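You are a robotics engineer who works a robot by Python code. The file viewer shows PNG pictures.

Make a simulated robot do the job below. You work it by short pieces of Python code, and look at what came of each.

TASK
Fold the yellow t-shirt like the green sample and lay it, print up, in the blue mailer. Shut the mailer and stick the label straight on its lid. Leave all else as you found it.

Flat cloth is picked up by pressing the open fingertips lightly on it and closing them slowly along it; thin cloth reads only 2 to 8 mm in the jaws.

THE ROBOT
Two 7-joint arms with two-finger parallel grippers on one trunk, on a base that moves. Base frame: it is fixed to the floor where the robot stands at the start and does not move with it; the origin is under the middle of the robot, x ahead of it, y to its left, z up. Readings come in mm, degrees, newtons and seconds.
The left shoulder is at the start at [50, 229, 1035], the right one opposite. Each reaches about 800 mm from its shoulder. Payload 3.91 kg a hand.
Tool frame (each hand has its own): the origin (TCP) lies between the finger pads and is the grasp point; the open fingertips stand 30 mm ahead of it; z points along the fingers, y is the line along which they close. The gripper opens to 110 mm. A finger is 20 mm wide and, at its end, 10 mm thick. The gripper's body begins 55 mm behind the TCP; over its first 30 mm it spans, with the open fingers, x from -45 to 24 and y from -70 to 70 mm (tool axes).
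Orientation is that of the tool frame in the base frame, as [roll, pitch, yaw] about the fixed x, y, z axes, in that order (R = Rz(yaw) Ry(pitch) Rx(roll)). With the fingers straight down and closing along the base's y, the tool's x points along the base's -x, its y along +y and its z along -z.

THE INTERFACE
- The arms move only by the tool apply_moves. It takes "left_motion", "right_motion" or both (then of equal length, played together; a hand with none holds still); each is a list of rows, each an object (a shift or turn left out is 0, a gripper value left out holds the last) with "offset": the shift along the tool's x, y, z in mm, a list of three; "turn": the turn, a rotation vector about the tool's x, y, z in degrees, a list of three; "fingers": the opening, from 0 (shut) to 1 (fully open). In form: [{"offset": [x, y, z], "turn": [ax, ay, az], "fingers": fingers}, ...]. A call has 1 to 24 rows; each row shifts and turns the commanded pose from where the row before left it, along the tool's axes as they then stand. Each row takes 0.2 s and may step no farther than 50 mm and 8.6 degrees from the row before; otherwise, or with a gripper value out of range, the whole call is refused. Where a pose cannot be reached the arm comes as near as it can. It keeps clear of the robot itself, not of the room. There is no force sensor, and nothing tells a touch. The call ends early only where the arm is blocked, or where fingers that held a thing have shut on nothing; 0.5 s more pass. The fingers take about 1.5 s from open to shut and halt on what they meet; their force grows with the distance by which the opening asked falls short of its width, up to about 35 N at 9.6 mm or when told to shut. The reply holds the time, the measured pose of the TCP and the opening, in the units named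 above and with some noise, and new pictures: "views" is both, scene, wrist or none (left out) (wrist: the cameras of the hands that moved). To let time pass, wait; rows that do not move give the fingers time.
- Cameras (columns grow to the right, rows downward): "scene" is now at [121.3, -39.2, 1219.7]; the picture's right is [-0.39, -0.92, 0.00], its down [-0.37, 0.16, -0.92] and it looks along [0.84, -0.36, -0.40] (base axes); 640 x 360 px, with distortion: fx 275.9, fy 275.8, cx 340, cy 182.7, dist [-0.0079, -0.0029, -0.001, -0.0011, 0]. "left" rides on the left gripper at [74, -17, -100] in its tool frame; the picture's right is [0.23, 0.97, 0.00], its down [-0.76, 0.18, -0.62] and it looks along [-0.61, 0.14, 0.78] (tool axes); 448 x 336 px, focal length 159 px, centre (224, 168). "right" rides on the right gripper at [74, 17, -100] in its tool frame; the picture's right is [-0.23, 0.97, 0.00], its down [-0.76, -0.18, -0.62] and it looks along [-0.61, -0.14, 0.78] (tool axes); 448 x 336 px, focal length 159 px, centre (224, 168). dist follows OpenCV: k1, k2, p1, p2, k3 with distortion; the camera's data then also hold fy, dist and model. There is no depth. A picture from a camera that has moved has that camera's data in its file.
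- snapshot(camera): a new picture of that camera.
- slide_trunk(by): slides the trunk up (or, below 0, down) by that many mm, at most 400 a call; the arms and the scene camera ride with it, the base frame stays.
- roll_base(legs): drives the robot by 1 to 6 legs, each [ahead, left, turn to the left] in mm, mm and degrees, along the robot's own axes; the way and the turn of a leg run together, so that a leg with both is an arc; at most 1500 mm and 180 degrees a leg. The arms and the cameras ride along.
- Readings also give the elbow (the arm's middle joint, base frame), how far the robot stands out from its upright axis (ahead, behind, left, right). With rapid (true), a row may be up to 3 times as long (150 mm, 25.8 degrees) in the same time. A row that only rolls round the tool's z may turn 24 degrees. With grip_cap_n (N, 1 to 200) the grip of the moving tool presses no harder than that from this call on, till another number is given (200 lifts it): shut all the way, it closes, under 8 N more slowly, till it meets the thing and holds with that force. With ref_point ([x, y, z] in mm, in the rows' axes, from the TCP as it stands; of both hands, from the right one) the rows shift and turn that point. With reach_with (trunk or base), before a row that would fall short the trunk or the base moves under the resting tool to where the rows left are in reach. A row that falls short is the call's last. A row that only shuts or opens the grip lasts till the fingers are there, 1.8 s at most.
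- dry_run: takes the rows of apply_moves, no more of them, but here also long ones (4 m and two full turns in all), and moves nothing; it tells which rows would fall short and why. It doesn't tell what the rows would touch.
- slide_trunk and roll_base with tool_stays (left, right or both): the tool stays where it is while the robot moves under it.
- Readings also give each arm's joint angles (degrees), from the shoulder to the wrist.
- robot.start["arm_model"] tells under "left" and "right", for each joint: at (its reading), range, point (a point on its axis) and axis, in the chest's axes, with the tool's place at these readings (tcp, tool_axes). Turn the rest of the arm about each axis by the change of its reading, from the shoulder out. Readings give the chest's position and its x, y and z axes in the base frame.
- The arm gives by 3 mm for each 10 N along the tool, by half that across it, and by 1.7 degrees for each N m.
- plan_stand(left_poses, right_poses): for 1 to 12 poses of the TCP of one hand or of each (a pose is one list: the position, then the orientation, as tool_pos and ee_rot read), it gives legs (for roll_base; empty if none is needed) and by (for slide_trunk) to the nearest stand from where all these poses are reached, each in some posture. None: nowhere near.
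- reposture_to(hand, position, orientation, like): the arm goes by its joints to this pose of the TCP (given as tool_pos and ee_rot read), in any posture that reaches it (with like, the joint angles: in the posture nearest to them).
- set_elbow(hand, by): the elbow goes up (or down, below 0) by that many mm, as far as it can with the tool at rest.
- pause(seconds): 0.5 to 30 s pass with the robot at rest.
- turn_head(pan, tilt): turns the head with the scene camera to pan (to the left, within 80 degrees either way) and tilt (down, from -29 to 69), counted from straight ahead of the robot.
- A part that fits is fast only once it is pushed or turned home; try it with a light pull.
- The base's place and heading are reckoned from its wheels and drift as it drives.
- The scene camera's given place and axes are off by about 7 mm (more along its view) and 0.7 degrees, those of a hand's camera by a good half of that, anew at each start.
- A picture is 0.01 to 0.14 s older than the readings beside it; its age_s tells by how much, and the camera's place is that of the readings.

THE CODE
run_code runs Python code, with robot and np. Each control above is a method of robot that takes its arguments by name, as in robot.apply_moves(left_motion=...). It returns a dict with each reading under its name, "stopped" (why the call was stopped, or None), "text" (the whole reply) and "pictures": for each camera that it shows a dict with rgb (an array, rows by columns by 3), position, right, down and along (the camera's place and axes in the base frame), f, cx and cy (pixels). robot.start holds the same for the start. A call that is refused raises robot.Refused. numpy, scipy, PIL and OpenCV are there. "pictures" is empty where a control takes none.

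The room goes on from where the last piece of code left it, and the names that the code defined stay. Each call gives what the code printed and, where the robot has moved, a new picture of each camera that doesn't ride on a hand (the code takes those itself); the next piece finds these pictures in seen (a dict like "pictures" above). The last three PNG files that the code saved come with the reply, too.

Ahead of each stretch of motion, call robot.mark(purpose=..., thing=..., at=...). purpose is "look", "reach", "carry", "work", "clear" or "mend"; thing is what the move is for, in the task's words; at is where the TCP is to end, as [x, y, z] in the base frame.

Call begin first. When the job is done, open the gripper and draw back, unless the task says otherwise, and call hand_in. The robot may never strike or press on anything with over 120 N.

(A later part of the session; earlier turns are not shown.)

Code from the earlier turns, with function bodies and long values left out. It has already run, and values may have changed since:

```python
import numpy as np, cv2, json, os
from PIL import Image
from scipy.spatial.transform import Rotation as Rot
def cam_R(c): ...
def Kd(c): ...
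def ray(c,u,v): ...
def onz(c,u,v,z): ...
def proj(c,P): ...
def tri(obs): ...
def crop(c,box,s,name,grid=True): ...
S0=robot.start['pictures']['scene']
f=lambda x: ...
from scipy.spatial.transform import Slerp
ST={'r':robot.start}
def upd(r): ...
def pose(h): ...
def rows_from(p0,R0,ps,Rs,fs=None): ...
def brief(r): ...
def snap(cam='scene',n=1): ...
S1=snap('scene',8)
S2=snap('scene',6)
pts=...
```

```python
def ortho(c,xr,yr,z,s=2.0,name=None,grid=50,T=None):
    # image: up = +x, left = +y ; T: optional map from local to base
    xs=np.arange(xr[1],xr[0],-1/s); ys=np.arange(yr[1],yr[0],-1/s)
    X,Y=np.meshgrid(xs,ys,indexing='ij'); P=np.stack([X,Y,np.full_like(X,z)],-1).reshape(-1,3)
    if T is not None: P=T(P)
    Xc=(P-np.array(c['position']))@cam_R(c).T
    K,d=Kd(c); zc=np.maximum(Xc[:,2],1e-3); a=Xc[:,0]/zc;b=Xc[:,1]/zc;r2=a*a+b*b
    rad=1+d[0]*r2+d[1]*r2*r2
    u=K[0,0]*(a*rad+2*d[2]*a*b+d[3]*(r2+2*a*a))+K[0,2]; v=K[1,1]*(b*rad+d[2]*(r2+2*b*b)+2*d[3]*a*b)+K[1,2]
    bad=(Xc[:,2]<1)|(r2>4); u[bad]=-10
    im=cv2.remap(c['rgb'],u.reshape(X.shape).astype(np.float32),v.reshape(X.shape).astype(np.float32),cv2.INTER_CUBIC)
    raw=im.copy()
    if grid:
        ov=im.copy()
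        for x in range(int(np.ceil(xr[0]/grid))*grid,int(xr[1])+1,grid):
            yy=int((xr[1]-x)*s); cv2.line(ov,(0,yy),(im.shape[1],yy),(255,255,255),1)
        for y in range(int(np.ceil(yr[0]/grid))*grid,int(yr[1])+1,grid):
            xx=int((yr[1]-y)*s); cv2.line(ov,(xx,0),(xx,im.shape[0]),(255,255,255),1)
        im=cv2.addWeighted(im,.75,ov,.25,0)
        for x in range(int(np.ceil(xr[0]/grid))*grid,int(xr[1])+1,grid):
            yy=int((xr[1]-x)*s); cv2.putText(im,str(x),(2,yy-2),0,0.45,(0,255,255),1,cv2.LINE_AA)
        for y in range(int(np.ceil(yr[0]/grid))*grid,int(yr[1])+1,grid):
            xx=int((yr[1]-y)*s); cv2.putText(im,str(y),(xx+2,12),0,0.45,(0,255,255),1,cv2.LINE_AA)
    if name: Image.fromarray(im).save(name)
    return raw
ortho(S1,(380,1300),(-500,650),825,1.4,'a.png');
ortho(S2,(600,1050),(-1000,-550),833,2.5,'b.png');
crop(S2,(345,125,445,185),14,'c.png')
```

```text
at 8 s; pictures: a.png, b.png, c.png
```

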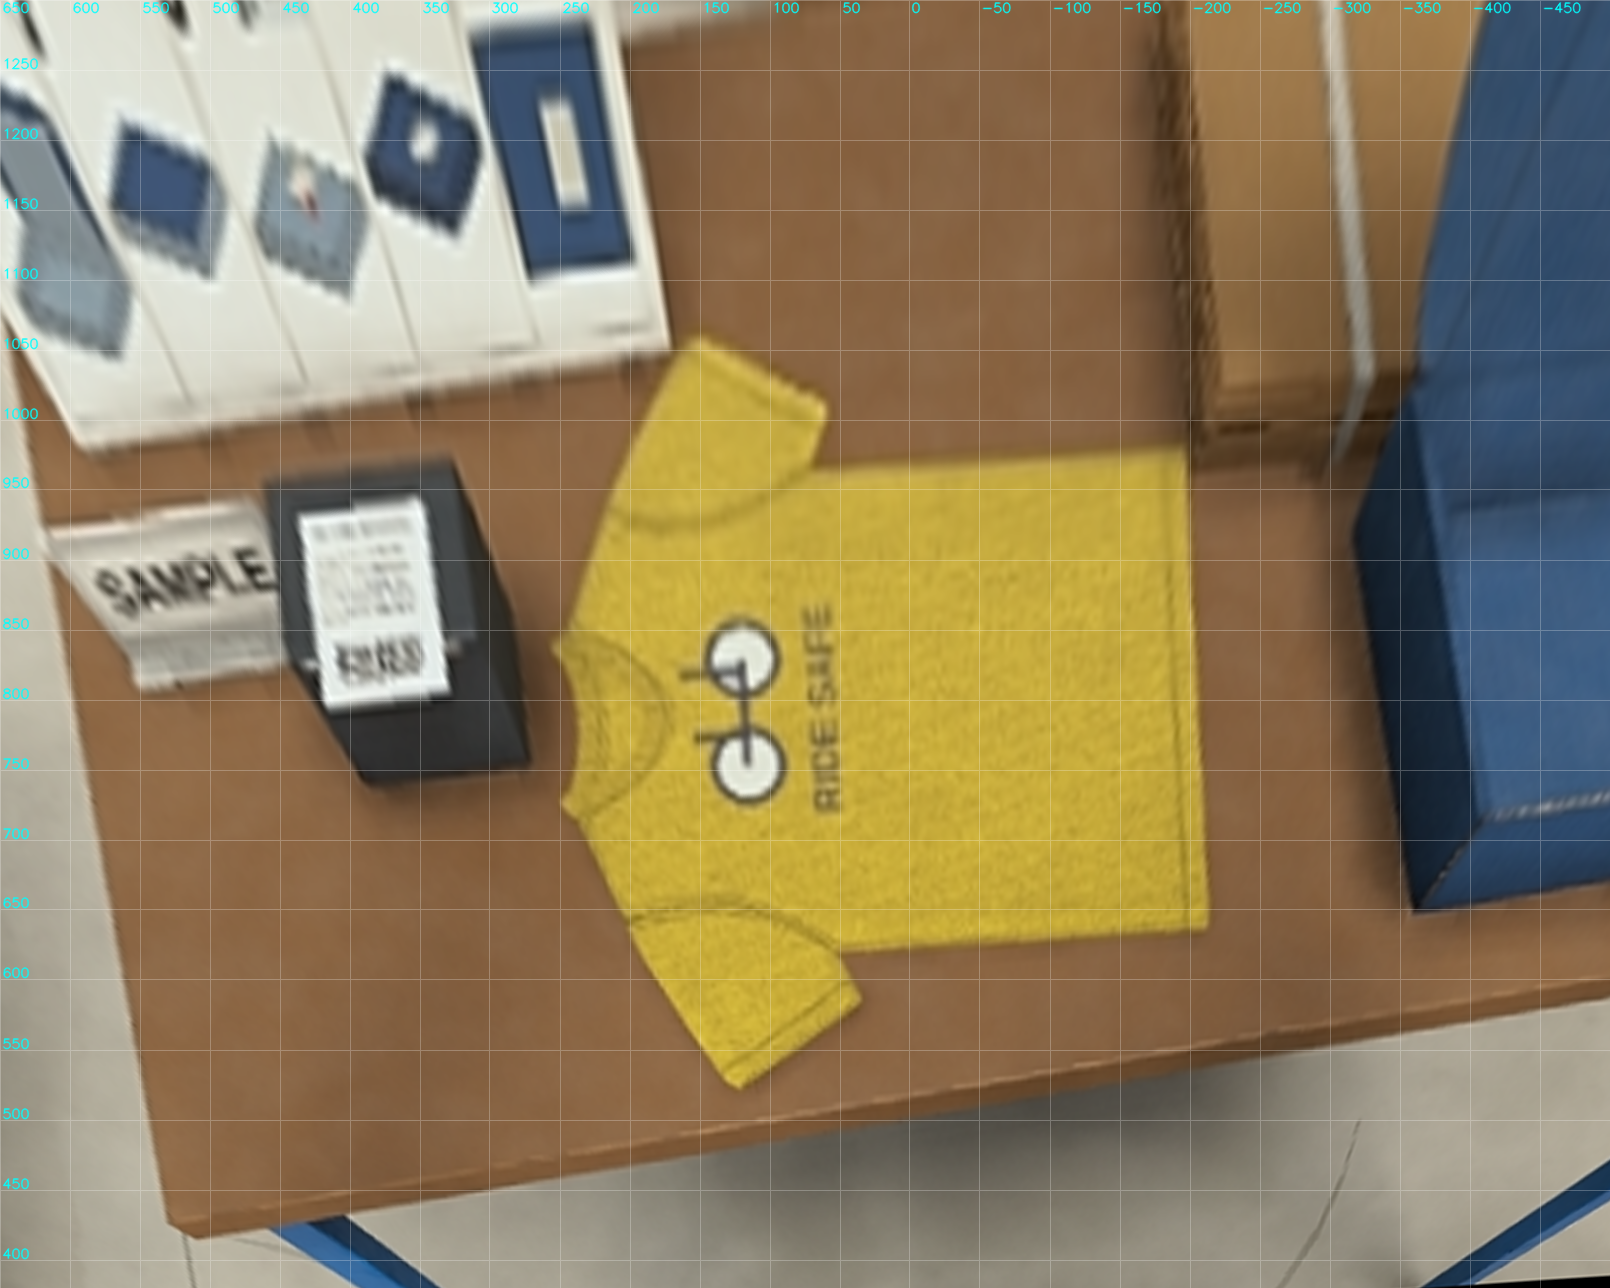

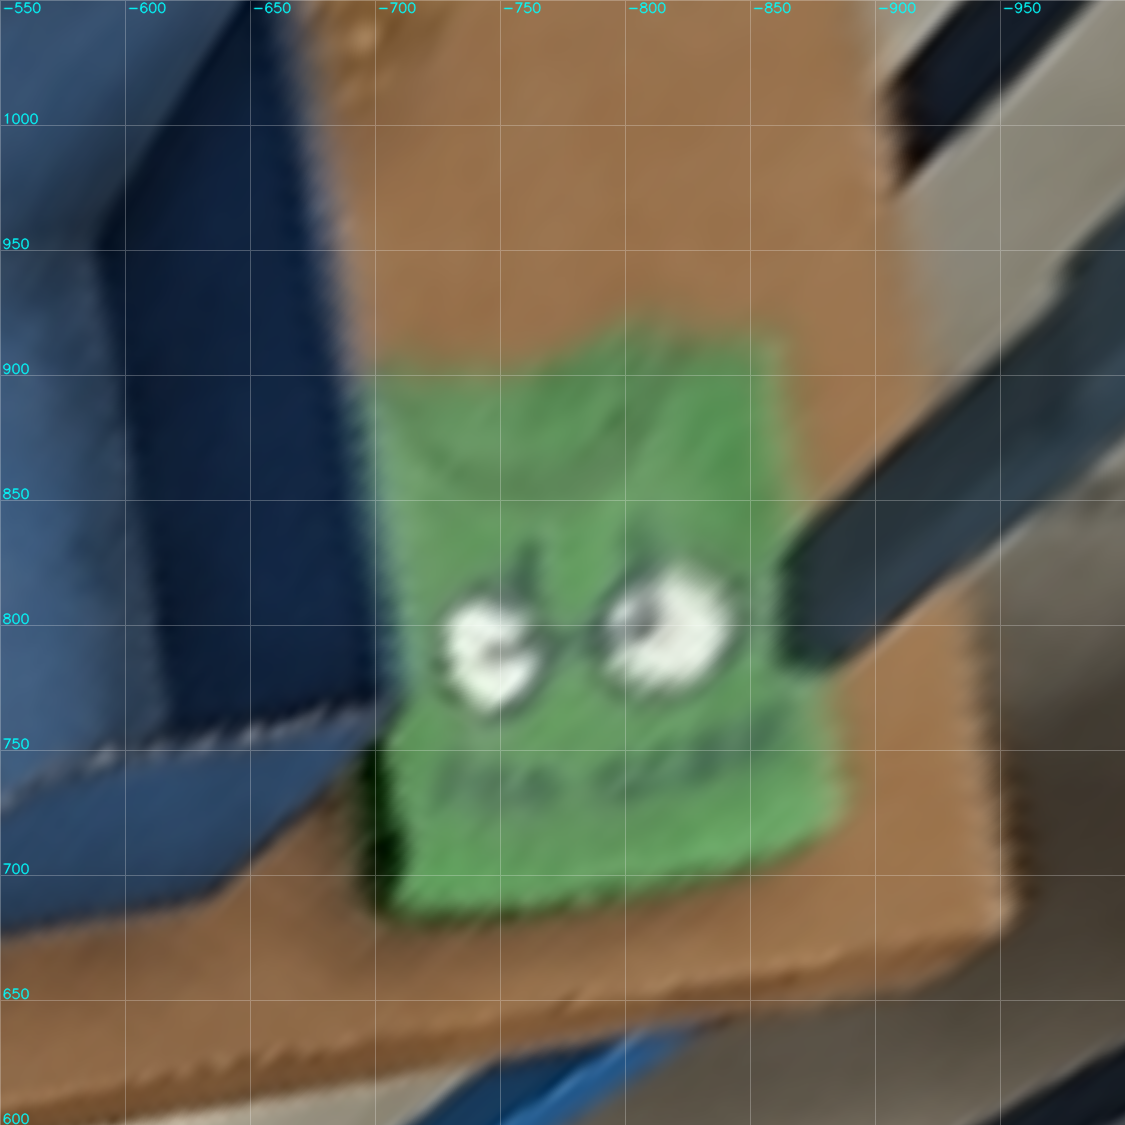

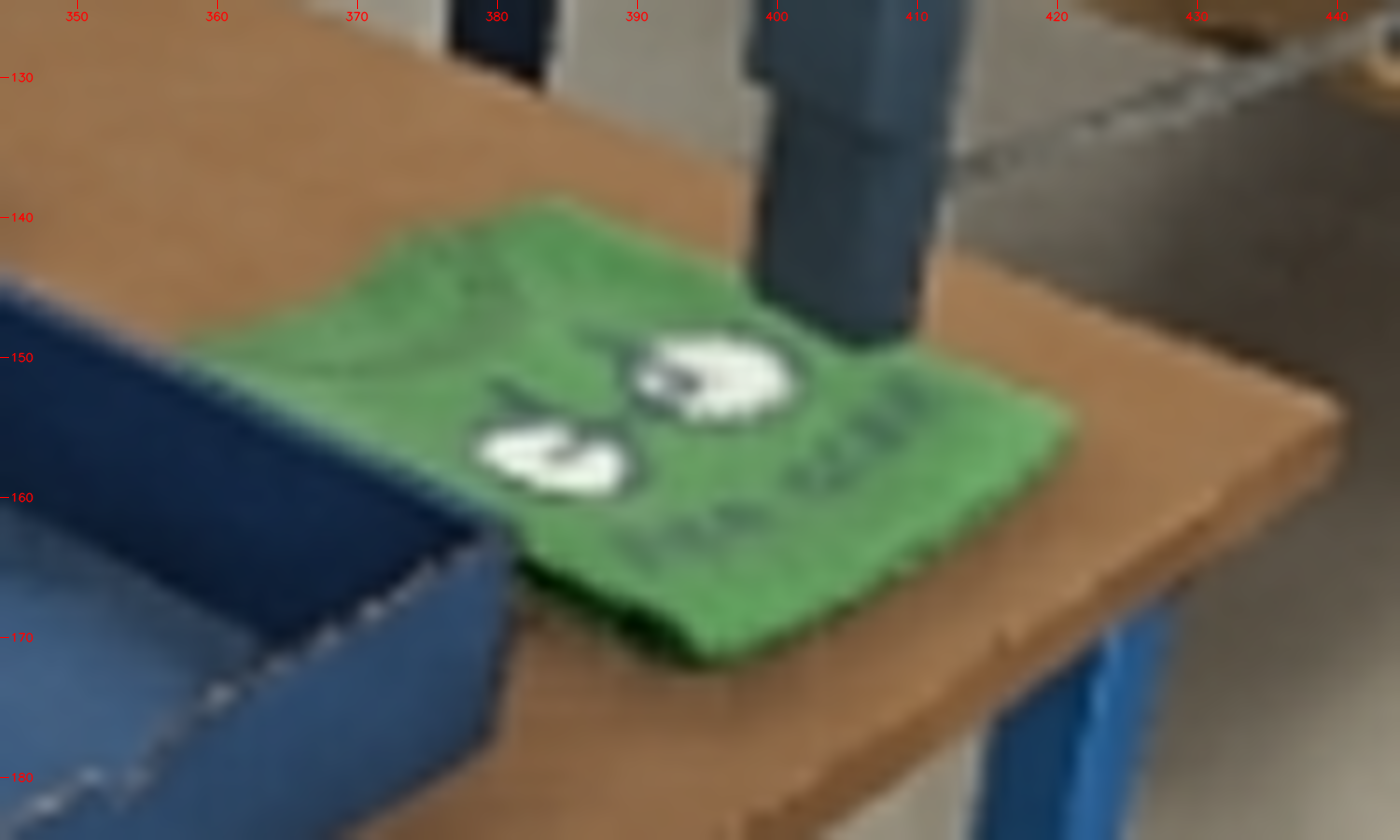

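```python
AM=robot.start['arm_model']
def fk(h,q,full=False):
    m=AM[h]; R=np.eye(3); t=np.zeros(3); pts=[];axs=[]
    for i in range(7):
        a=np.array(m['axis'][i]);a=a/np.linalg.norm(a);p=np.array(m['point'][i])
        pts.append(R@p+t);axs.append(R@a)
        Ri=Rot.from_rotvec(a*np.radians(q[i]-m['at'][i])).as_matrix()
        t=R@(p-Ri@p)+t; R=R@Ri
    P=R@np.array(m['tcp'])+t; T=R@np.array(m['tool_axes']).T
    return (P,T,np.array(pts),np.array(axs)) if full else (P,T)
r=ST['r']
for h in('left','right'):
    P,T=fk(h,r[h+'_joint angles']); print(P+r['chest position'],Rot.from_matrix(T).as_euler('xyz',degrees=True),r[h+'_tool_pos'])
a=snap('left',3);b=snap('right',3)
Image.fromarray(np.hstack([a['rgb'],b['rgb']])).resize((1792,672),Image.LANCZOS).save('a.png')
pts={'disp FR bot':[(S0,270,798),(S1,822,628),(S2,168,895)],
'disp BR top':[(S0,266,645),(S1,827,512),(S2,105,747)],
'disp BR bot':[(S0,298,718),(S1,836,565),(S2,163,808)],
'label BR':[(S0,219,663),(S1,803,522),(S2,67,780)],
'label FR':[(S0,170,752),(S1,783,593),(S2,62,887)],
'label FL':[(S0,6,790),(S1,698,595)],
'label BL':[(S0,77,694),(S1,729,524)],
}
for k,o in pts.items():
    p,e=tri([(c,f(u),f(v)) for c,u,v in o]); print(k,p,e)
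```

```text
[ 379.7  420.2 1190.2] [ 179.8   -0.1 -179.9] [379.7, 420.0, 1190.2]
[ 377.6 -434.2 1189.6] [ 180.     0.2 -179.5] [377.8, -434.1, 1189.4]
disp FR bot [749.5 264.8 826.9] [1.3, 2.8, 4.0]
disp BR top [864.8 283.  892.6] [1.1, 3.3, 3.9]
disp BR bot [847.8 275.2 832.7] [1.5, 4.6, 5.4]
label BR [830.5 298.2 899.4] [1.3, 4.0, 5.2]
label FR [714.  283.2 897.7] [1.9, 2.2, 3.8]
label FL [714.6 367.5 891.9] [1.5, 1.5]
label BL [835.2 385.  892. ] [0.2, 0.2]
at 8 s; pictures: a.png
```

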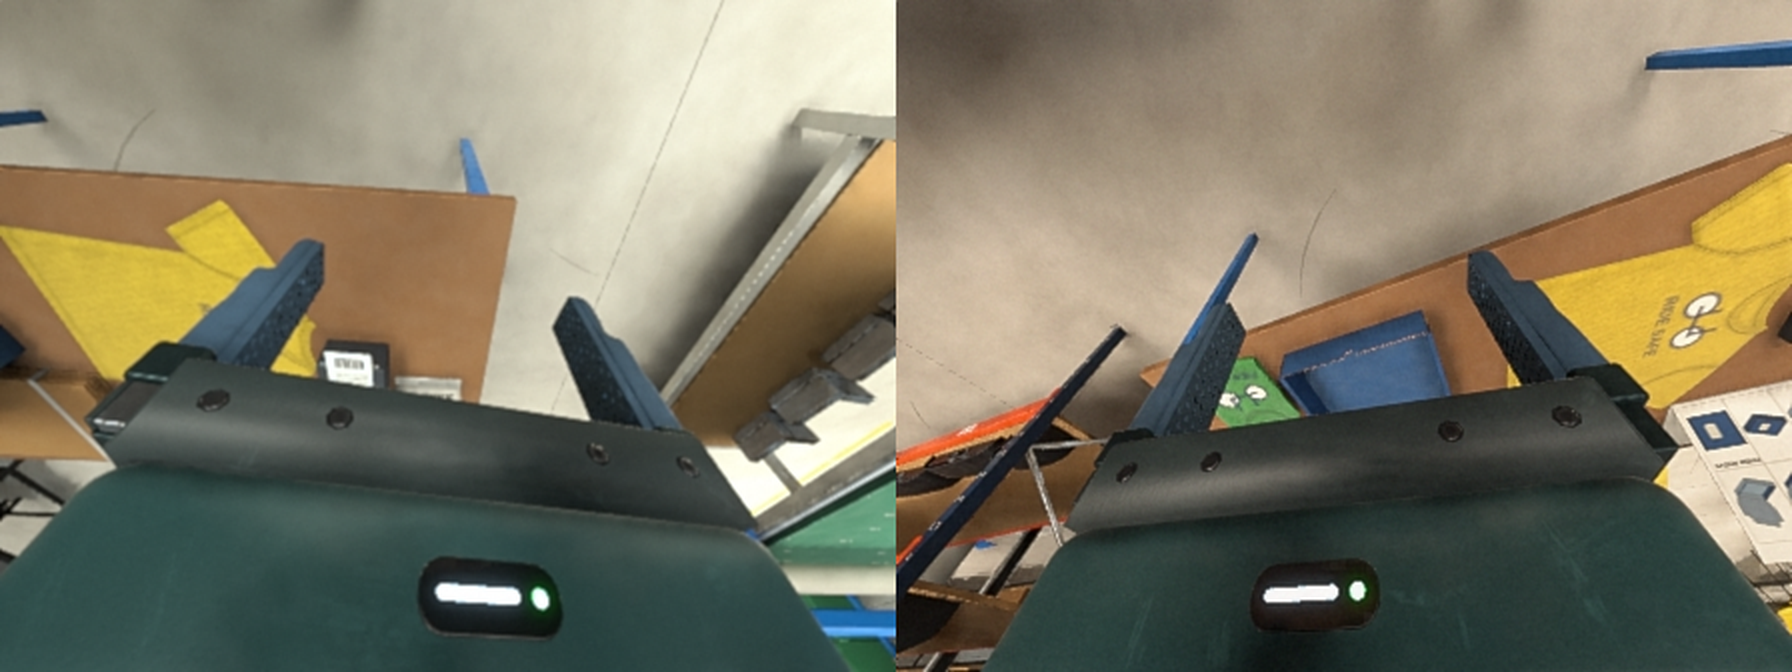

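```python
LH1=a;RH1=b
robot.mark(purpose='look',thing='table edge in front of the robot',at=[378,-434,1189])
r=upd(robot.turn_head(pan=0,tilt=62)); 
S3=snap('scene',6); print(S3['position'])
crop(S3,(0,0,640,360),3,'a.png')
```

```text
[  97.5   -0.  1340.3]
at 10 s; pictures: scene, a.png
```

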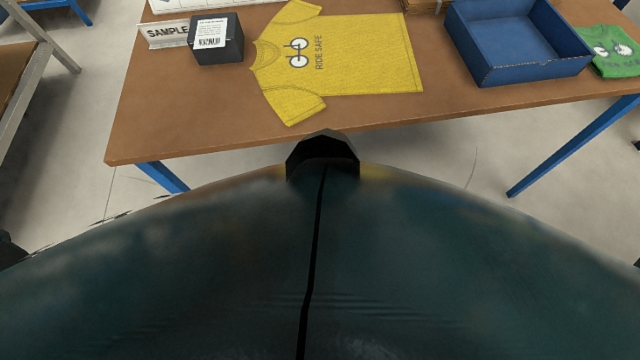

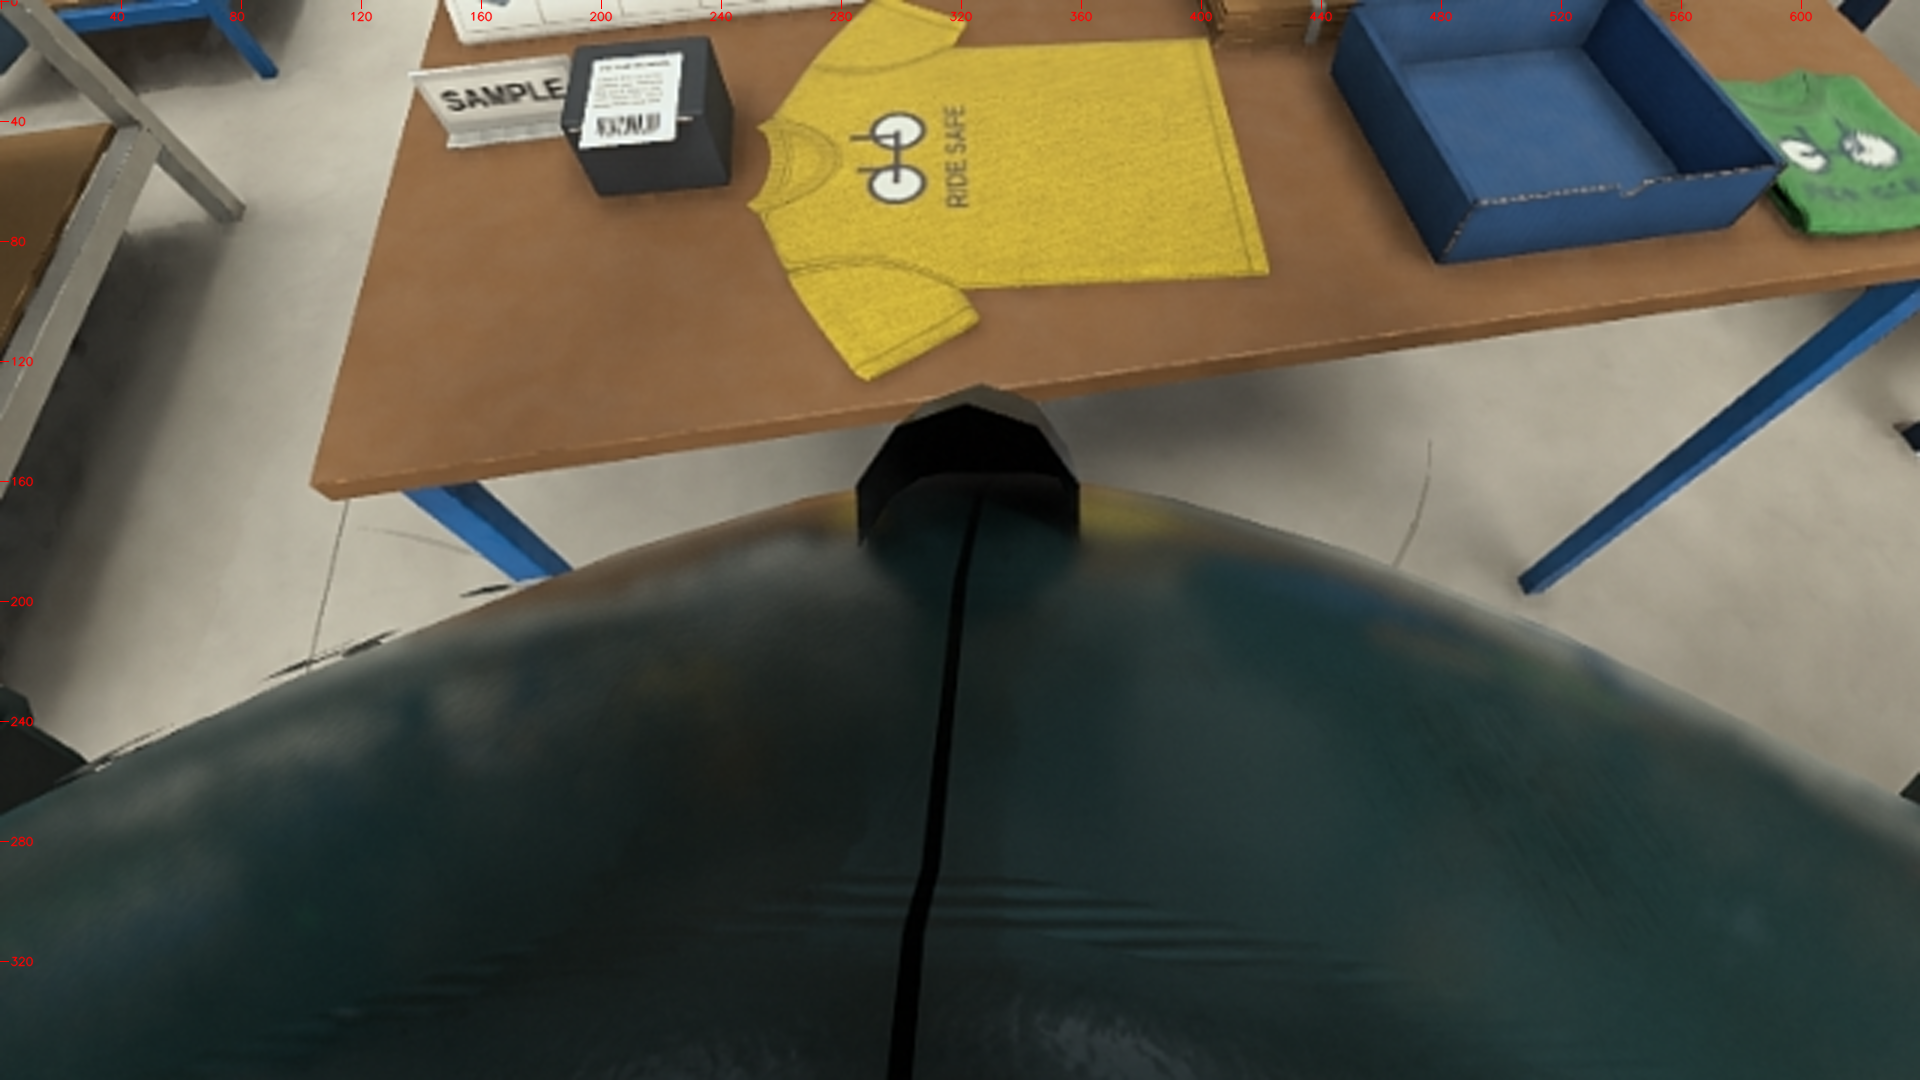

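```python
from scipy.optimize import least_squares
def corr(c,x):
    R=cam_R(c); # rows: cam axes in base
    dR=Rot.from_rotvec(np.radians(x[:3])).as_matrix()
    R2=dR.T@R
    d=dict(c); d['right'],d['down'],d['along']=R2; d['position']=np.array(c['position'])+R.T@np.array(x[3:6]); return d
sift=cv2.SIFT_create(nfeatures=6000,contrastThreshold=0.015)
def feats(c,s=2):
    g=cv2.cvtColor(cv2.resize(c['rgb'],None,fx=s,fy=s,interpolation=cv2.INTER_CUBIC),cv2.COLOR_RGB2GRAY)
    k,d=sift.detectAndCompute(g,None); return (np.array([p.pt for p in k])+.5)/s-.5-0.25/s,d
def nrm(c,uv):
    K,d=Kd(c); p=cv2.undistortPoints(np.array(uv,float).reshape(-1,1,2),K,d).reshape(-1,2); p=np.c_[p,np.ones(len(p))]; return p/np.linalg.norm(p,axis=1)[:,None]
def epi(c1,c2,n1,n2):
    r1=n1@cam_R(c1); r2=n2@cam_R(c2); b=np.array(c2['position'])-np.array(c1['position']); b=b/np.linalg.norm(b)
    m1=np.cross(b,r1); m2=np.cross(b,r2)
    return np.sum(m1*r2,1)/np.sqrt(np.sum(m1**2,1)+np.sum(m2**2,1))*276
def match(A,B,ratio=.75):
    m=cv2.BFMatcher().knnMatch(A[1],B[1],k=2); g=[a for a,b in m if a.distance<ratio*b.distance]
    return A[0][[a.queryIdx for a in g]],B[0][[a.trainIdx for a in g]]
SC=[S0,S1,S2,S3]; FT=[feats(c) for c in SC]; MM=[]
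for i in range(4):
    for j in range(i+1,4):
        u1,u2=match(FT[i],FT[j]); n1,n2=nrm(SC[i],u1),nrm(SC[j],u2); e=epi(SC[i],SC[j],n1,n2)
        r1=n1@cam_R(SC[i]); r2=n2@cam_R(SC[j]); ang=np.degrees(np.arccos(np.sum(r1*r2,1)))
        ok=(abs(e)<5)&(ang<20); print(i,j,len(e),ok.sum(),np.median(abs(e[ok])))
        MM.append((i,j,n1[ok],n2[ok],u1[ok],u2[ok]))
def res(x):
    cs=[corr(c,x) for c in SC]
    return np.concatenate([epi(cs[i],cs[j],a,b)/0.3 for i,j,a,b,_,_ in MM]+[x[:3]/0.6,x[3:]/np.array([5,5,8])])
o=least_squares(res,np.zeros(6),loss='soft_l1'); print(np.round(o.x,2).tolist(),np.median(abs(res(o.x)))*.3, np.sqrt(np.diag(np.linalg.inv(o.jac.T@o.jac))).round(2).tolist())
XS=o.x
cs=[corr(c,XS) for c in SC]
for i,j,a,b,u1,u2 in MM:
    if i==0:
        P=np.array([tri([(cs[i],*p),(cs[j],*q)])[0] for p,q in zip(u1,u2)])
        ok=(P[:,2]>790)&(P[:,2]<850)&(P[:,0]<1100); print(i,j,P[ok][:15])
```

```text
0 1 168 79 0.4421313151667862
0 2 281 171 0.6809595270425626
0 3 156 51 0.5636946969849898
code12:25: RuntimeWarning: invalid value encountered in arccos
  r1=n1@cam_R(SC[i]); r2=n2@cam_R(SC[j]); ang=np.degrees(np.arccos(np.sum(r1*r2,1)))
1 2 354 251 0.37056382860922604
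1 3 313 215 0.2534131512876455
2 3 267 180 0.9702711374390055
[-0.68, -0.26, -0.05, 4.16, 3.63, -0.21] 0.1295225142575713 [0.02, 0.04, 0.02, 0.39, 0.5, 0.4]
0 1 [[1010.9  335.8  832.1]
 [ 701.7  237.5  816.8]
 [ 631.1  197.9  825. ]
 [ 716.6  200.6  823.2]
 [ 651.1  134.7  822.3]
 [ 753.4  147.5  823.5]
 [1011.6  176.7  821.8]
 [ 701.9   68.4  826.5]
 [ 589.6   46.4  825.7]
 [ 930.7 -185.8  829.1]
 [ 939.5 -196.8  825.2]
 [ 818.6 -181.   829.8]
 [ 722.6 -193.7  826.8]
 [ 628.4 -170.1  824.1]
 [ 894.3 -274.5  810.5]]
0 2 [[1000.1  334.8  841.3]
 [1000.1  334.8  841.3]
 [ 708.4  239.5  821.9]
 [ 637.1  198.8  824.2]
 [ 614.4  189.   820.6]
 [ 640.4  182.8  823.8]
 [ 521.8  132.1  826.2]
 [ 789.1  177.4  824.5]
 [ 521.1  129.   824.8]
 [ 516.7  126.5  823.9]
 [ 758.7  166.6  823.7]
 [ 505.1  121.3  828.9]
 [ 786.3  170.3  823.2]
 [ 723.6  158.3  824.3]
 [1024.2  203.   796.9]]
0 3 [[736.4 394.9 820.9]
 [707.9 239.7 822.2]
 [819.1 252.1 807.8]
 [627.  196.  828.2]
 [821.6 246.3 825.1]
 [717.5 188.3 832.2]
 [728.4 176.5 824.7]
 [523.4 132.9 824.8]
 [509.  124.  824.3]
 [723.7 158.6 824.2]
 [508.3 114.8 824.6]
 [548.3  91.4 823.8]
 [709.2  59.6 825.2]
 [716.   50.3 824.8]
 [704.3  49.5 824.6]]
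at 10 s; pictures: none, as the robot has not moved
```

```python
C0,C1,C2,C3=cs
def sc(n=4):
    return corr(snap('scene',n),XS)
def ymask(im):
    h=cv2.cvtColor(im,cv2.COLOR_RGB2HSV); return ((h[...,0]>19)&(h[...,0]<35)&(h[...,1]>110)&(h[...,2]>60)).astype(np.uint8)
def outline(c,z,xr=(450,1100),yr=(-320,330),eps=4):
    raw=ortho(c,xr,yr,z,1.0,None,0); m=ymask(raw); m=cv2.morphologyEx(m,cv2.MORPH_CLOSE,np.ones((5,5)))
    cn=max(cv2.findContours(m,cv2.RETR_EXTERNAL,cv2.CHAIN_APPROX_NONE)[0],key=cv2.contourArea)
    ap=cv2.approxPolyDP(cn,eps,True)[:,0]; return np.c_[xr[1]-ap[:,1],yr[1]-ap[:,0]],cv2.contourArea(cn)
for c in (C1,C2,C3): print(outline(c,824)[0].tolist())
ortho(C3,(450,1100),(-420,420),824,1.9,'a.png');
A=ortho(C3,(600,1000),(-980,-600),838,2.2,'t1.png');B=ortho(C2,(600,1000),(-980,-600),838,2.2,'t2.png')
Image.fromarray(np.hstack([np.array(Image.open('t1.png')),np.array(Image.open('t2.png'))])).save('b.png')
pts={'box FL bot':[(C0,1128,679),(C1,1496,746),(C2,966,643),(C3,1440,264)],
'box FL top':[(C0,1131,616),(C1,1524,693),(C2,966,596),(C3,1476,203)],
'box FR top':[(C0,1343,543),(C1,1826,674),(C2,1145,491),(C3,1786,164)],
'box FR bot':[(C0,1337,600),(C1,1787,724),(C2,1141,533),(C3,1731,226)],
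'box BL top':[(C0,970,514),(C1,1378,514),(C2,808,488)],
'box BR top':[(C0,1163,470),(C1,1618,505),(C2,986,413)],
'lid L':[(C0,975,256),(C1,1469,268),(C2,778,252)],
'lid R':[(C0,1173,246),(C1,1733,247),(C2,970,203)],
'wing L':[(C0,923,286),(C1,1398,299),(C2,728,289)],
'wing R':[(C0,1206,265),(C1,1765,289),(C2,1005,216)],
'sample FL':[(C2,1187,518),(C3,1808,234),(C0,1400,590)],
'sample wheelL':[(C2,1153,472),(C3,1803,153),(C1,1838,658)],
'sample wheelR':[(C2,1186,456),(C3,1872,149),(C0,1384,532)],
}
for k,o in pts.items():
    p,e=tri([(c,f(u),f(v)) for c,u,v in o]); print(k,p,e)
```

```text
[[1023, 160], [932, 206], [836, 237], [818, 249], [762, 232], [708, 243], [594, 184], [513, 128], [510, 115], [568, 35], [599, 47], [605, 44], [622, -208], [644, -212], [954, -191], [940, 60], [956, 64], [979, 58], [992, 67], [1029, 142]]
[[1031, 150], [1009, 167], [947, 197], [839, 234], [814, 249], [799, 239], [760, 231], [724, 234], [706, 242], [686, 226], [605, 189], [519, 132], [509, 118], [561, 42], [577, 34], [605, 45], [622, -209], [643, -212], [952, -192], [940, 63], [987, 61]]
[[1021, 161], [934, 204], [835, 236], [816, 249], [767, 232], [731, 233], [706, 243], [690, 230], [592, 183], [516, 131], [509, 121], [564, 39], [575, 34], [598, 46], [605, 41], [621, -208], [643, -212], [954, -191], [939, 62], [949, 66], [979, 58], [989, 63], [1021, 123]]
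box FL bot [ 632.  -357.2  826.1] [0.3, 0.2, 0.8, 0.3]
box FL top [ 634.5 -359.7  885.7] [1.4, 1.9, 2.0, 0.4]
box FR top [ 674.  -619.2  890.9] [1.8, 1.2, 2.5, 2.0]
box FR bot [ 685.7 -633.5  819.3] [0.8, 0.3, 0.8, 0.9]
box BL top [ 907.1 -315.   881.6] [0.7, 1.6, 1.7]
box BR top [ 943.9 -581.4  885.1] [0.8, 0.4, 1.0]
lid L [ 902.  -326.4 1146.9] [0.8, 2.1, 1.9]
lid R [ 984.9 -597.8 1144.2] [1.9, 8.3, 6.9]
wing L [ 891.5 -269.4 1122.8] [0.5, 0.8, 0.3]
wing R [ 956.5 -626.2 1123.3] [0.4, 1.2, 1.7]
sample FL [ 659.7 -683.4  834. ] [2.6, 2.2, 4.7]
sample wheelL [ 755.1 -711.5  842.2] [0.5, 0.3, 0.8]
sample wheelR [ 769.7 -783.2  836.9] [1.0, 4.0, 4.5]
at 10 s; pictures: t1.png, t2.png, b.png
```

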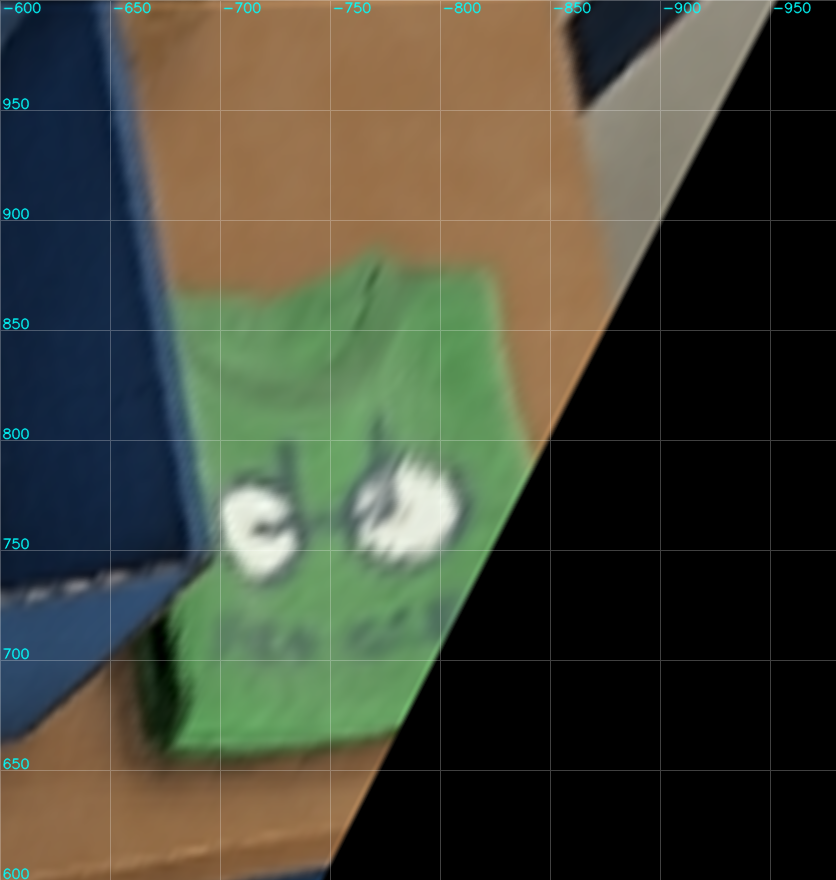

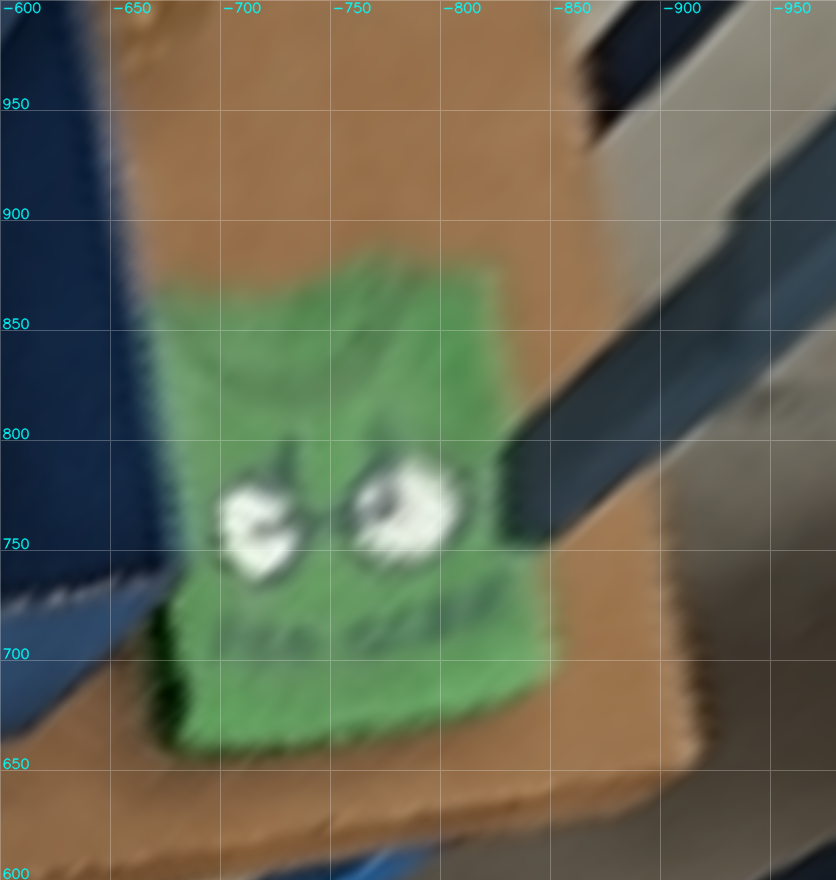

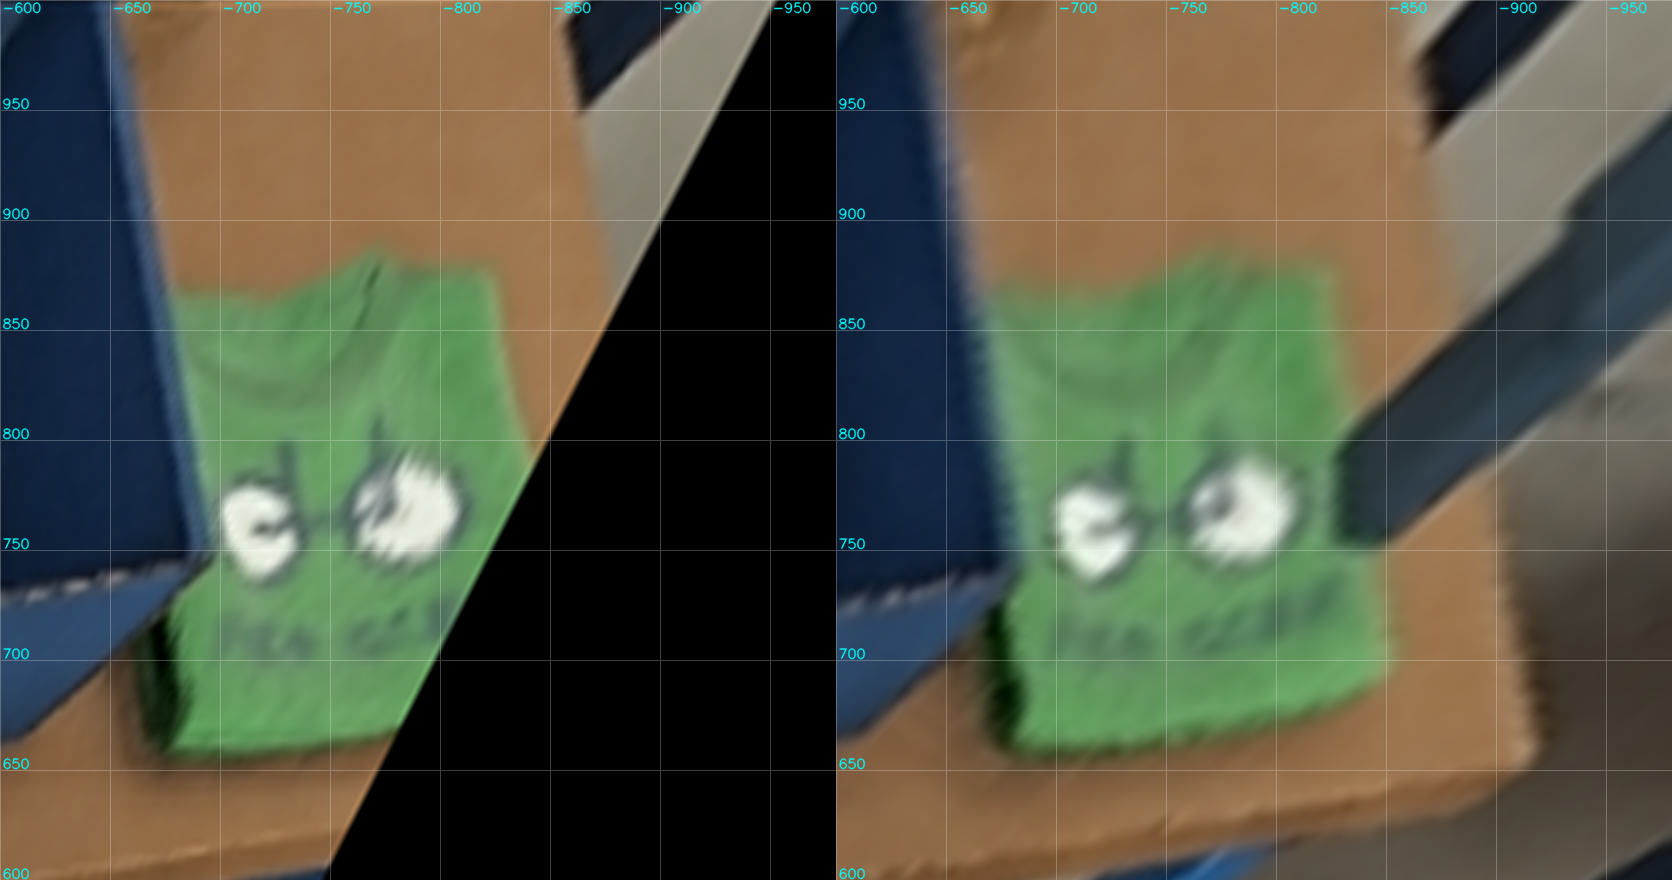

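```python
# table edge
def table_edge(c,ys,z=822,x0=380,x1=700):
    raw=ortho(c,(x0,x1),(min(ys)-5,max(ys)+5),z,1.0,None,0).astype(float)
    return raw
P=[onz(C1,f(u),f(v),822) for u,v in [(352,893),(900,855),(1500,808),(1900,777)]]+[onz(C2,f(1324),f(463),822),onz(C2,f(500),f(1012),822)]
P=np.array(P); k=np.polyfit(P[:,1],P[:,0],1); print(P,np.degrees(np.arctan(-k[0])),k[1]*np.cos(np.arctan(k[0])))
TF={'a':9.4,'o':np.zeros(3)}
def RT(): return Rot.from_euler('z',TF['a'],degrees=True)
def T2B(p): return RT().apply(np.array(p,float))+TF['o']
def B2T(p): return RT().inv().apply(np.array(p,float)-TF['o'])
def ori(z,x):
    z=np.array(z,float);z/=np.linalg.norm(z);x=np.array(x,float);x=x-z*(x@z);x/=np.linalg.norm(x)
    return Rot.from_matrix(np.c_[x,np.cross(z,x),z])
def ik(h,P,R,q0,w=0.02,qn=None):
    lo,hi=np.array(AM[h]['range']).T; q0=np.clip(np.array(q0,float),lo+.5,hi-.5); Rm=R.as_matrix()
    mid=(lo+hi)/2; half=(hi-lo)/2
    def rs(q):
        p,T=fk(h,q)
        return np.r_[p-P,Rot.from_matrix(T@Rm.T).as_rotvec(degrees=True)*3,w*(q-q0),1.0*((q-mid)/half)**4]
    o=least_squares(rs,q0,bounds=(lo,hi)); return o.x,np.linalg.norm(o.fun[:6])
def ikpath(h,poses,q0,base,cz):
    # poses in T frame; base=(X,Y) in T, heading 0
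    q=np.array(q0,float)
    for P,R in poses:
        q,e=ik(h,np.array(P,float)-[base[0],base[1],cz],R,q)
        el=fk(h,q,True)[2][3]+[base[0],base[1],cz]
        print(h,np.round(P),'q',np.round(q),'err %.1f'%e,'elbow',np.round(el))
RL=ori([0,0,-1],[0,-1,0]);RR=ori([0,0,-1],[0,1,0])
path=lambda Y0,Y1:[(680,Y0,1000),(680,Y0,852),(660,Y0,1050),(600,Y1,1210),(520,Y1,1200),(600,Y1,1110),(720,Y1,990),(845,Y1,865)]
ikpath('left',[(p,RL) for p in path(79,59)],ST['r']['left_joint angles'],(233,-120),1214)
ikpath('right',[(p,RR) for p in path(-297,-319)],ST['r']['right_joint angles'],(233,-120),1214)
```

```text
[[ 415.8  523.   822. ]
 [ 485.1  130.7  822. ]
 [ 569.4 -339.5  822. ]
 [ 628.5 -688.1  822. ]
 [ 666.7 -941.4  822. ]
 [ 506.8   75.1  822. ]] 9.667456358193537 502.92519961970595
left [ 680   79 1000] q [ 91.  47. -95. 106. -91.  85. -31.] err 0.0 elbow [ 507.  324. 1216.]
left [680  79 852] q [  75.   43. -102.   97. -104.   70.  -32.] err 0.0 elbow [ 514.  306. 1149.]
left [ 660   79 1050] q [ 97.  50. -94. 111. -85.  90. -29.] err 0.0 elbow [ 498.  332. 1239.]
left [ 600   59 1210] q [121.  47. -90. 113. -62. 102. -22.] err 0.0 elbow [ 476.  324. 1329.]
left [ 520   59 1200] q [128.  53. -91. 129. -54.  98. -12.] err 0.0 elbow [ 443.  345. 1337.]
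left [ 600   59 1110] q [ 115.   50. -102.  122.  -72.   88.  -20.] err 0.0 elbow [ 478.  334. 1302.]
left [720  59 990] q [  98.   39. -107.   95.  -85.   77.  -35.] err 0.0 elbow [ 535.  288. 1244.]
left [845  59 865] q [  79.   14. -104.   41.  -84.   71.  -64.] err 0.0 elbow [ 581.  168. 1151.]
right [ 680 -297 1000] q [-60. 147.  45. 106. 110. -59. 147.] err 0.0 elbow [ 521. -506. 1337.]
right [ 680 -297  852] q [-66. 147.  29. 109.  96. -30. 153.] err 57.4 elbow [ 532. -510. 1306.]
right [ 660 -297 1050] q [-52. 144.  47. 110. 114. -64. 147.] err 0.0 elbow [ 497. -518. 1363.]
right [ 600 -319 1210] q [-32. 135.  56. 113. 129. -87. 145.] err 0.0 elbow [ 415. -556. 1405.]
right [ 520 -319 1200] q [-22. 129.  54. 129. 133. -85. 153.] err 0.0 elbow [ 371. -580. 1403.]
right [ 600 -319 1110] q [-39. 135.  48. 122. 118. -72. 149.] err 0.0 elbow [ 438. -558. 1383.]
right [ 720 -319  990] q [-65. 147.  47.  96. 111. -62. 139.] err 0.0 elbow [ 530. -508. 1316.]
right [ 845 -319  865] q [-66. 147.  31.  90. 114. -29. 128.] err 115.5 elbow [ 533. -509. 1306.]
at 10 s; pictures: none, as the robot has not moved
```

```python
TF['a']=9.6
ikpath('right',[(p,RR) for p in path(-297,-319)],[91,47,-95,106,-91,85,-31],(233,-120),1214)
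def ease(n,k=0.6):
    t=np.linspace(0,1,n+1)[1:]; return (1-k)*t+k*(1-np.cos(np.pi*t))/2
def eul(R): return [float(x) for x in R.as_euler('xyz',degrees=True)]
Rb=Rot.from_euler('z',-0.2-6.0,degrees=True)
pl=np.array([440,203,1010.]);pr=np.array([402,-172,1010.])
p0,R0_=pose('left'); n=14; s=ease(n,0.4)
sl=Slerp([0,1],Rot.concatenate([R0_,Rb*RL]))
rows=rows_from(p0,R0_,[p0+(pl-p0)*t for t in s],[sl(t) for t in s],[1-0.5*t for t in s])
print(robot.dry_run(left_motion=rows)['text'])
print(ik('right',pr-[0,0,1214],Rb*RR,[91,47,-95,106,-91,85,-31]))
```

```text
right [ 680 -297 1000] q [ 92.  44. -96. 105. -90.  85. -28.] err 0.0 elbow [ 520. -550. 1219.]
right [ 680 -297  852] q [  76.   40. -103.   97. -104.   70.  -29.] err 0.0 elbow [ 526. -532. 1149.]
right [ 660 -297 1050] q [ 98.  46. -95. 110. -85.  89. -26.] err 0.0 elbow [ 511. -558. 1243.]
right [ 600 -319 1210] q [121.  51. -91. 113. -62. 103. -24.] err 0.0 elbow [ 464. -576. 1324.]
right [ 520 -319 1200] q [128.  57. -92. 129. -54. 100. -15.] err 0.0 elbow [ 429. -599. 1328.]
right [ 600 -319 1110] q [ 116.   54. -102.  122.  -73.   89.  -23.] err 0.0 elbow [ 464. -587. 1297.]
right [ 720 -319  990] q [  98.   41. -107.   96.  -85.   78.  -37.] err 0.0 elbow [ 526. -540. 1243.]
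right [ 845 -319  865] q [  79.   17. -104.   41.  -84.   71.  -65.] err 0.0 elbow [ 579. -420. 1151.]
every row is in reach
(array([ 93.1,  47.3, -96.3, 116.1, -89.9,  85.4, -15.1]), np.float64(0.004373350336567445))
at 10 s; pictures: scene
```

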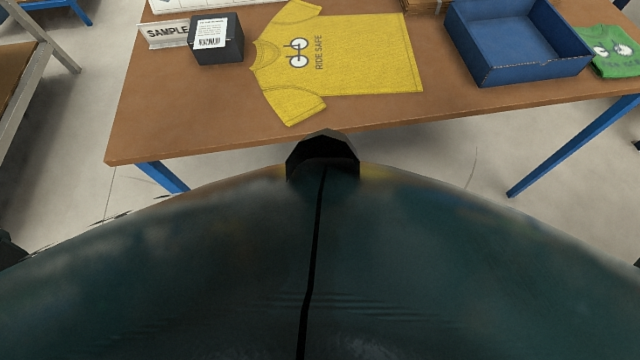

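```python
robot.mark(purpose='reach',thing='yellow t-shirt',at=[674,192,853])
r=upd(robot.apply_moves(left_motion=rows)); brief(r)
robot.mark(purpose='reach',thing='yellow t-shirt',at=[697,-185,853])
try:
    r=upd(robot.reposture_to(hand='right',position=pr.tolist(),orientation=eul(Rb*RR),like=[93,47,-96,116,-90,85,-15])); brief(r)
except robot.Refused as e: print('refused',e)
a=snap('left',3);b=snap('right',3);LH2,RH2=a,b
def both(a,b,name='h.png',s=2):
    Image.fromarray(np.hstack([a['rgb'],b['rgb']])).resize((int(896*s),int(336*s)),Image.LANCZOS).save(name)
both(a,b)
```

```text
t 13.0 stopped None
  left [440.4, 202.9, 1009.3] [179.7, 0.2, -96.1] w 55.2 q [94.4, 48.4, -98.3, 107.6, -88.6, 84.8, -37.1] elb [270.1, 448.2, 1228.0]
  right [377.9, -434.2, 1189.4] [180.0, 0.2, -179.6] w 109.9 q [-7.5, 115.3, 18.2, 100.7, 116.4, -94.1, 17.1] elb [86.9, -506.9, 1348.1]
  base [-0.7, 1.5, -0.2] chest [0.1, -0.2, 1214.0] head [0.0, 62.0] out [500.0, 300.0, 510.0, 580.0]
t 18.7 stopped None
  left [440.3, 203.3, 1009.8] [179.7, 0.2, -96.2] w 55.2 q [94.3, 48.5, -98.3, 107.7, -88.7, 84.6, -37.3] elb [270.0, 448.2, 1229.0]
  right [402.4, -172.3, 1009.9] [180.0, -0.2, 83.6] w 109.9 q [90.0, 47.6, -93.0, 116.1, -91.2, 87.2, -15.1] elb [273.9, -444.0, 1213.8]
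  base [-0.7, 1.5, -0.2] chest [0.1, 0.2, 1215.5] head [0.0, 62.0] out [500.0, 300.0, 510.0, 500.0]
at 19 s; pictures: scene, h.png
```

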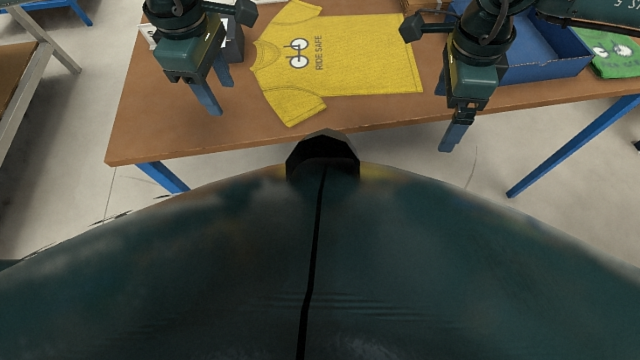

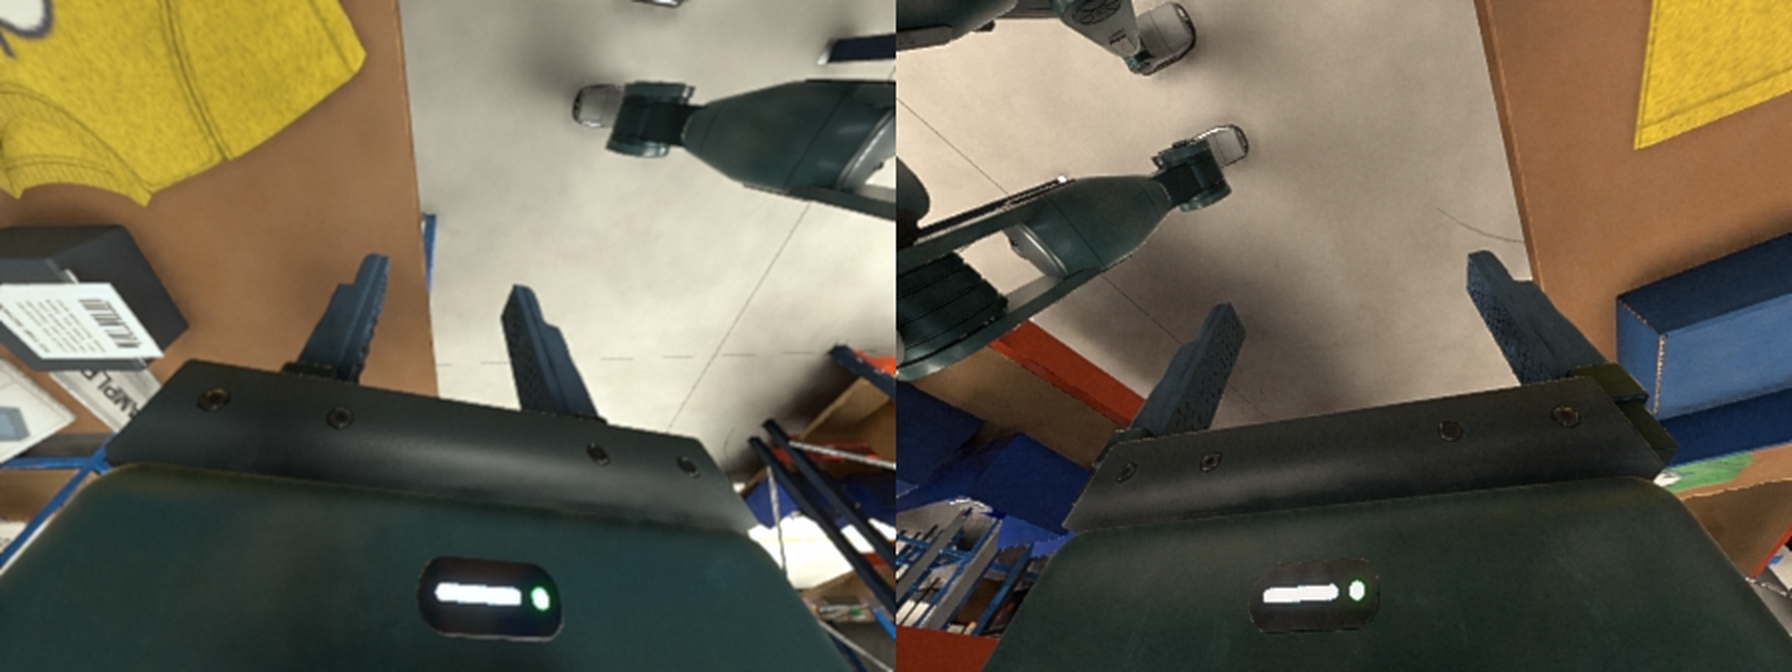

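```python
def leg_to(XT,YT,head=0):
    x,y,a=ST['r']['robot x, y, heading']; t=T2B([XT,YT,0]); d=Rot.from_euler('z',-a,degrees=True).apply(t-[x,y,0])[:2]
    da=TF['a']+head-a; th=np.radians(da)
    V=np.eye(2) if abs(th)<1e-4 else np.array([[np.sin(th)/th,-(1-np.cos(th))/th],[(1-np.cos(th))/th,np.sin(th)/th]])
    v=np.linalg.solve(V,d); return [float(v[0]),float(v[1]),float(da)]
lg=leg_to(233,-120); print(lg)
robot.mark(purpose='reach',thing='yellow t-shirt',at=[674,192,853])
r=upd(robot.roll_base(legs=[lg])); brief(r)
r=upd(robot.turn_head(pan=0,tilt=45))
C4=sc(6); print(C4['position']); crop(C4,(0,0,640,360),3,'a.png')
a=snap('left',3);b=snap('right',3);LH3,RH3=a,b;both(a,b)
```

```text
[243.2696549783401, -101.33508550022007, 9.799999999999999]
t 21.0 stopped None
  left [649.3, 195.8, 1009.9] [179.7, 0.2, -86.6] w 55.2 q [94.3, 48.5, -98.3, 107.7, -88.7, 84.6, -37.3] elb [441.0, 407.8, 1229.1]
  right [674.9, -180.7, 1010.1] [-179.9, -0.2, 93.2] w 109.9 q [90.0, 47.6, -93.0, 116.1, -91.2, 87.1, -15.0] elb [595.0, -470.9, 1214.0]
  base [248.7, -79.0, 9.7] chest [249.7, -78.6, 1215.7] head [0.0, 62.0] out [500.0, 300.0, 510.0, 500.0]
[ 363.   -63.9 1362.6]
at 22 s; pictures: scene, a.png, h.png
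```

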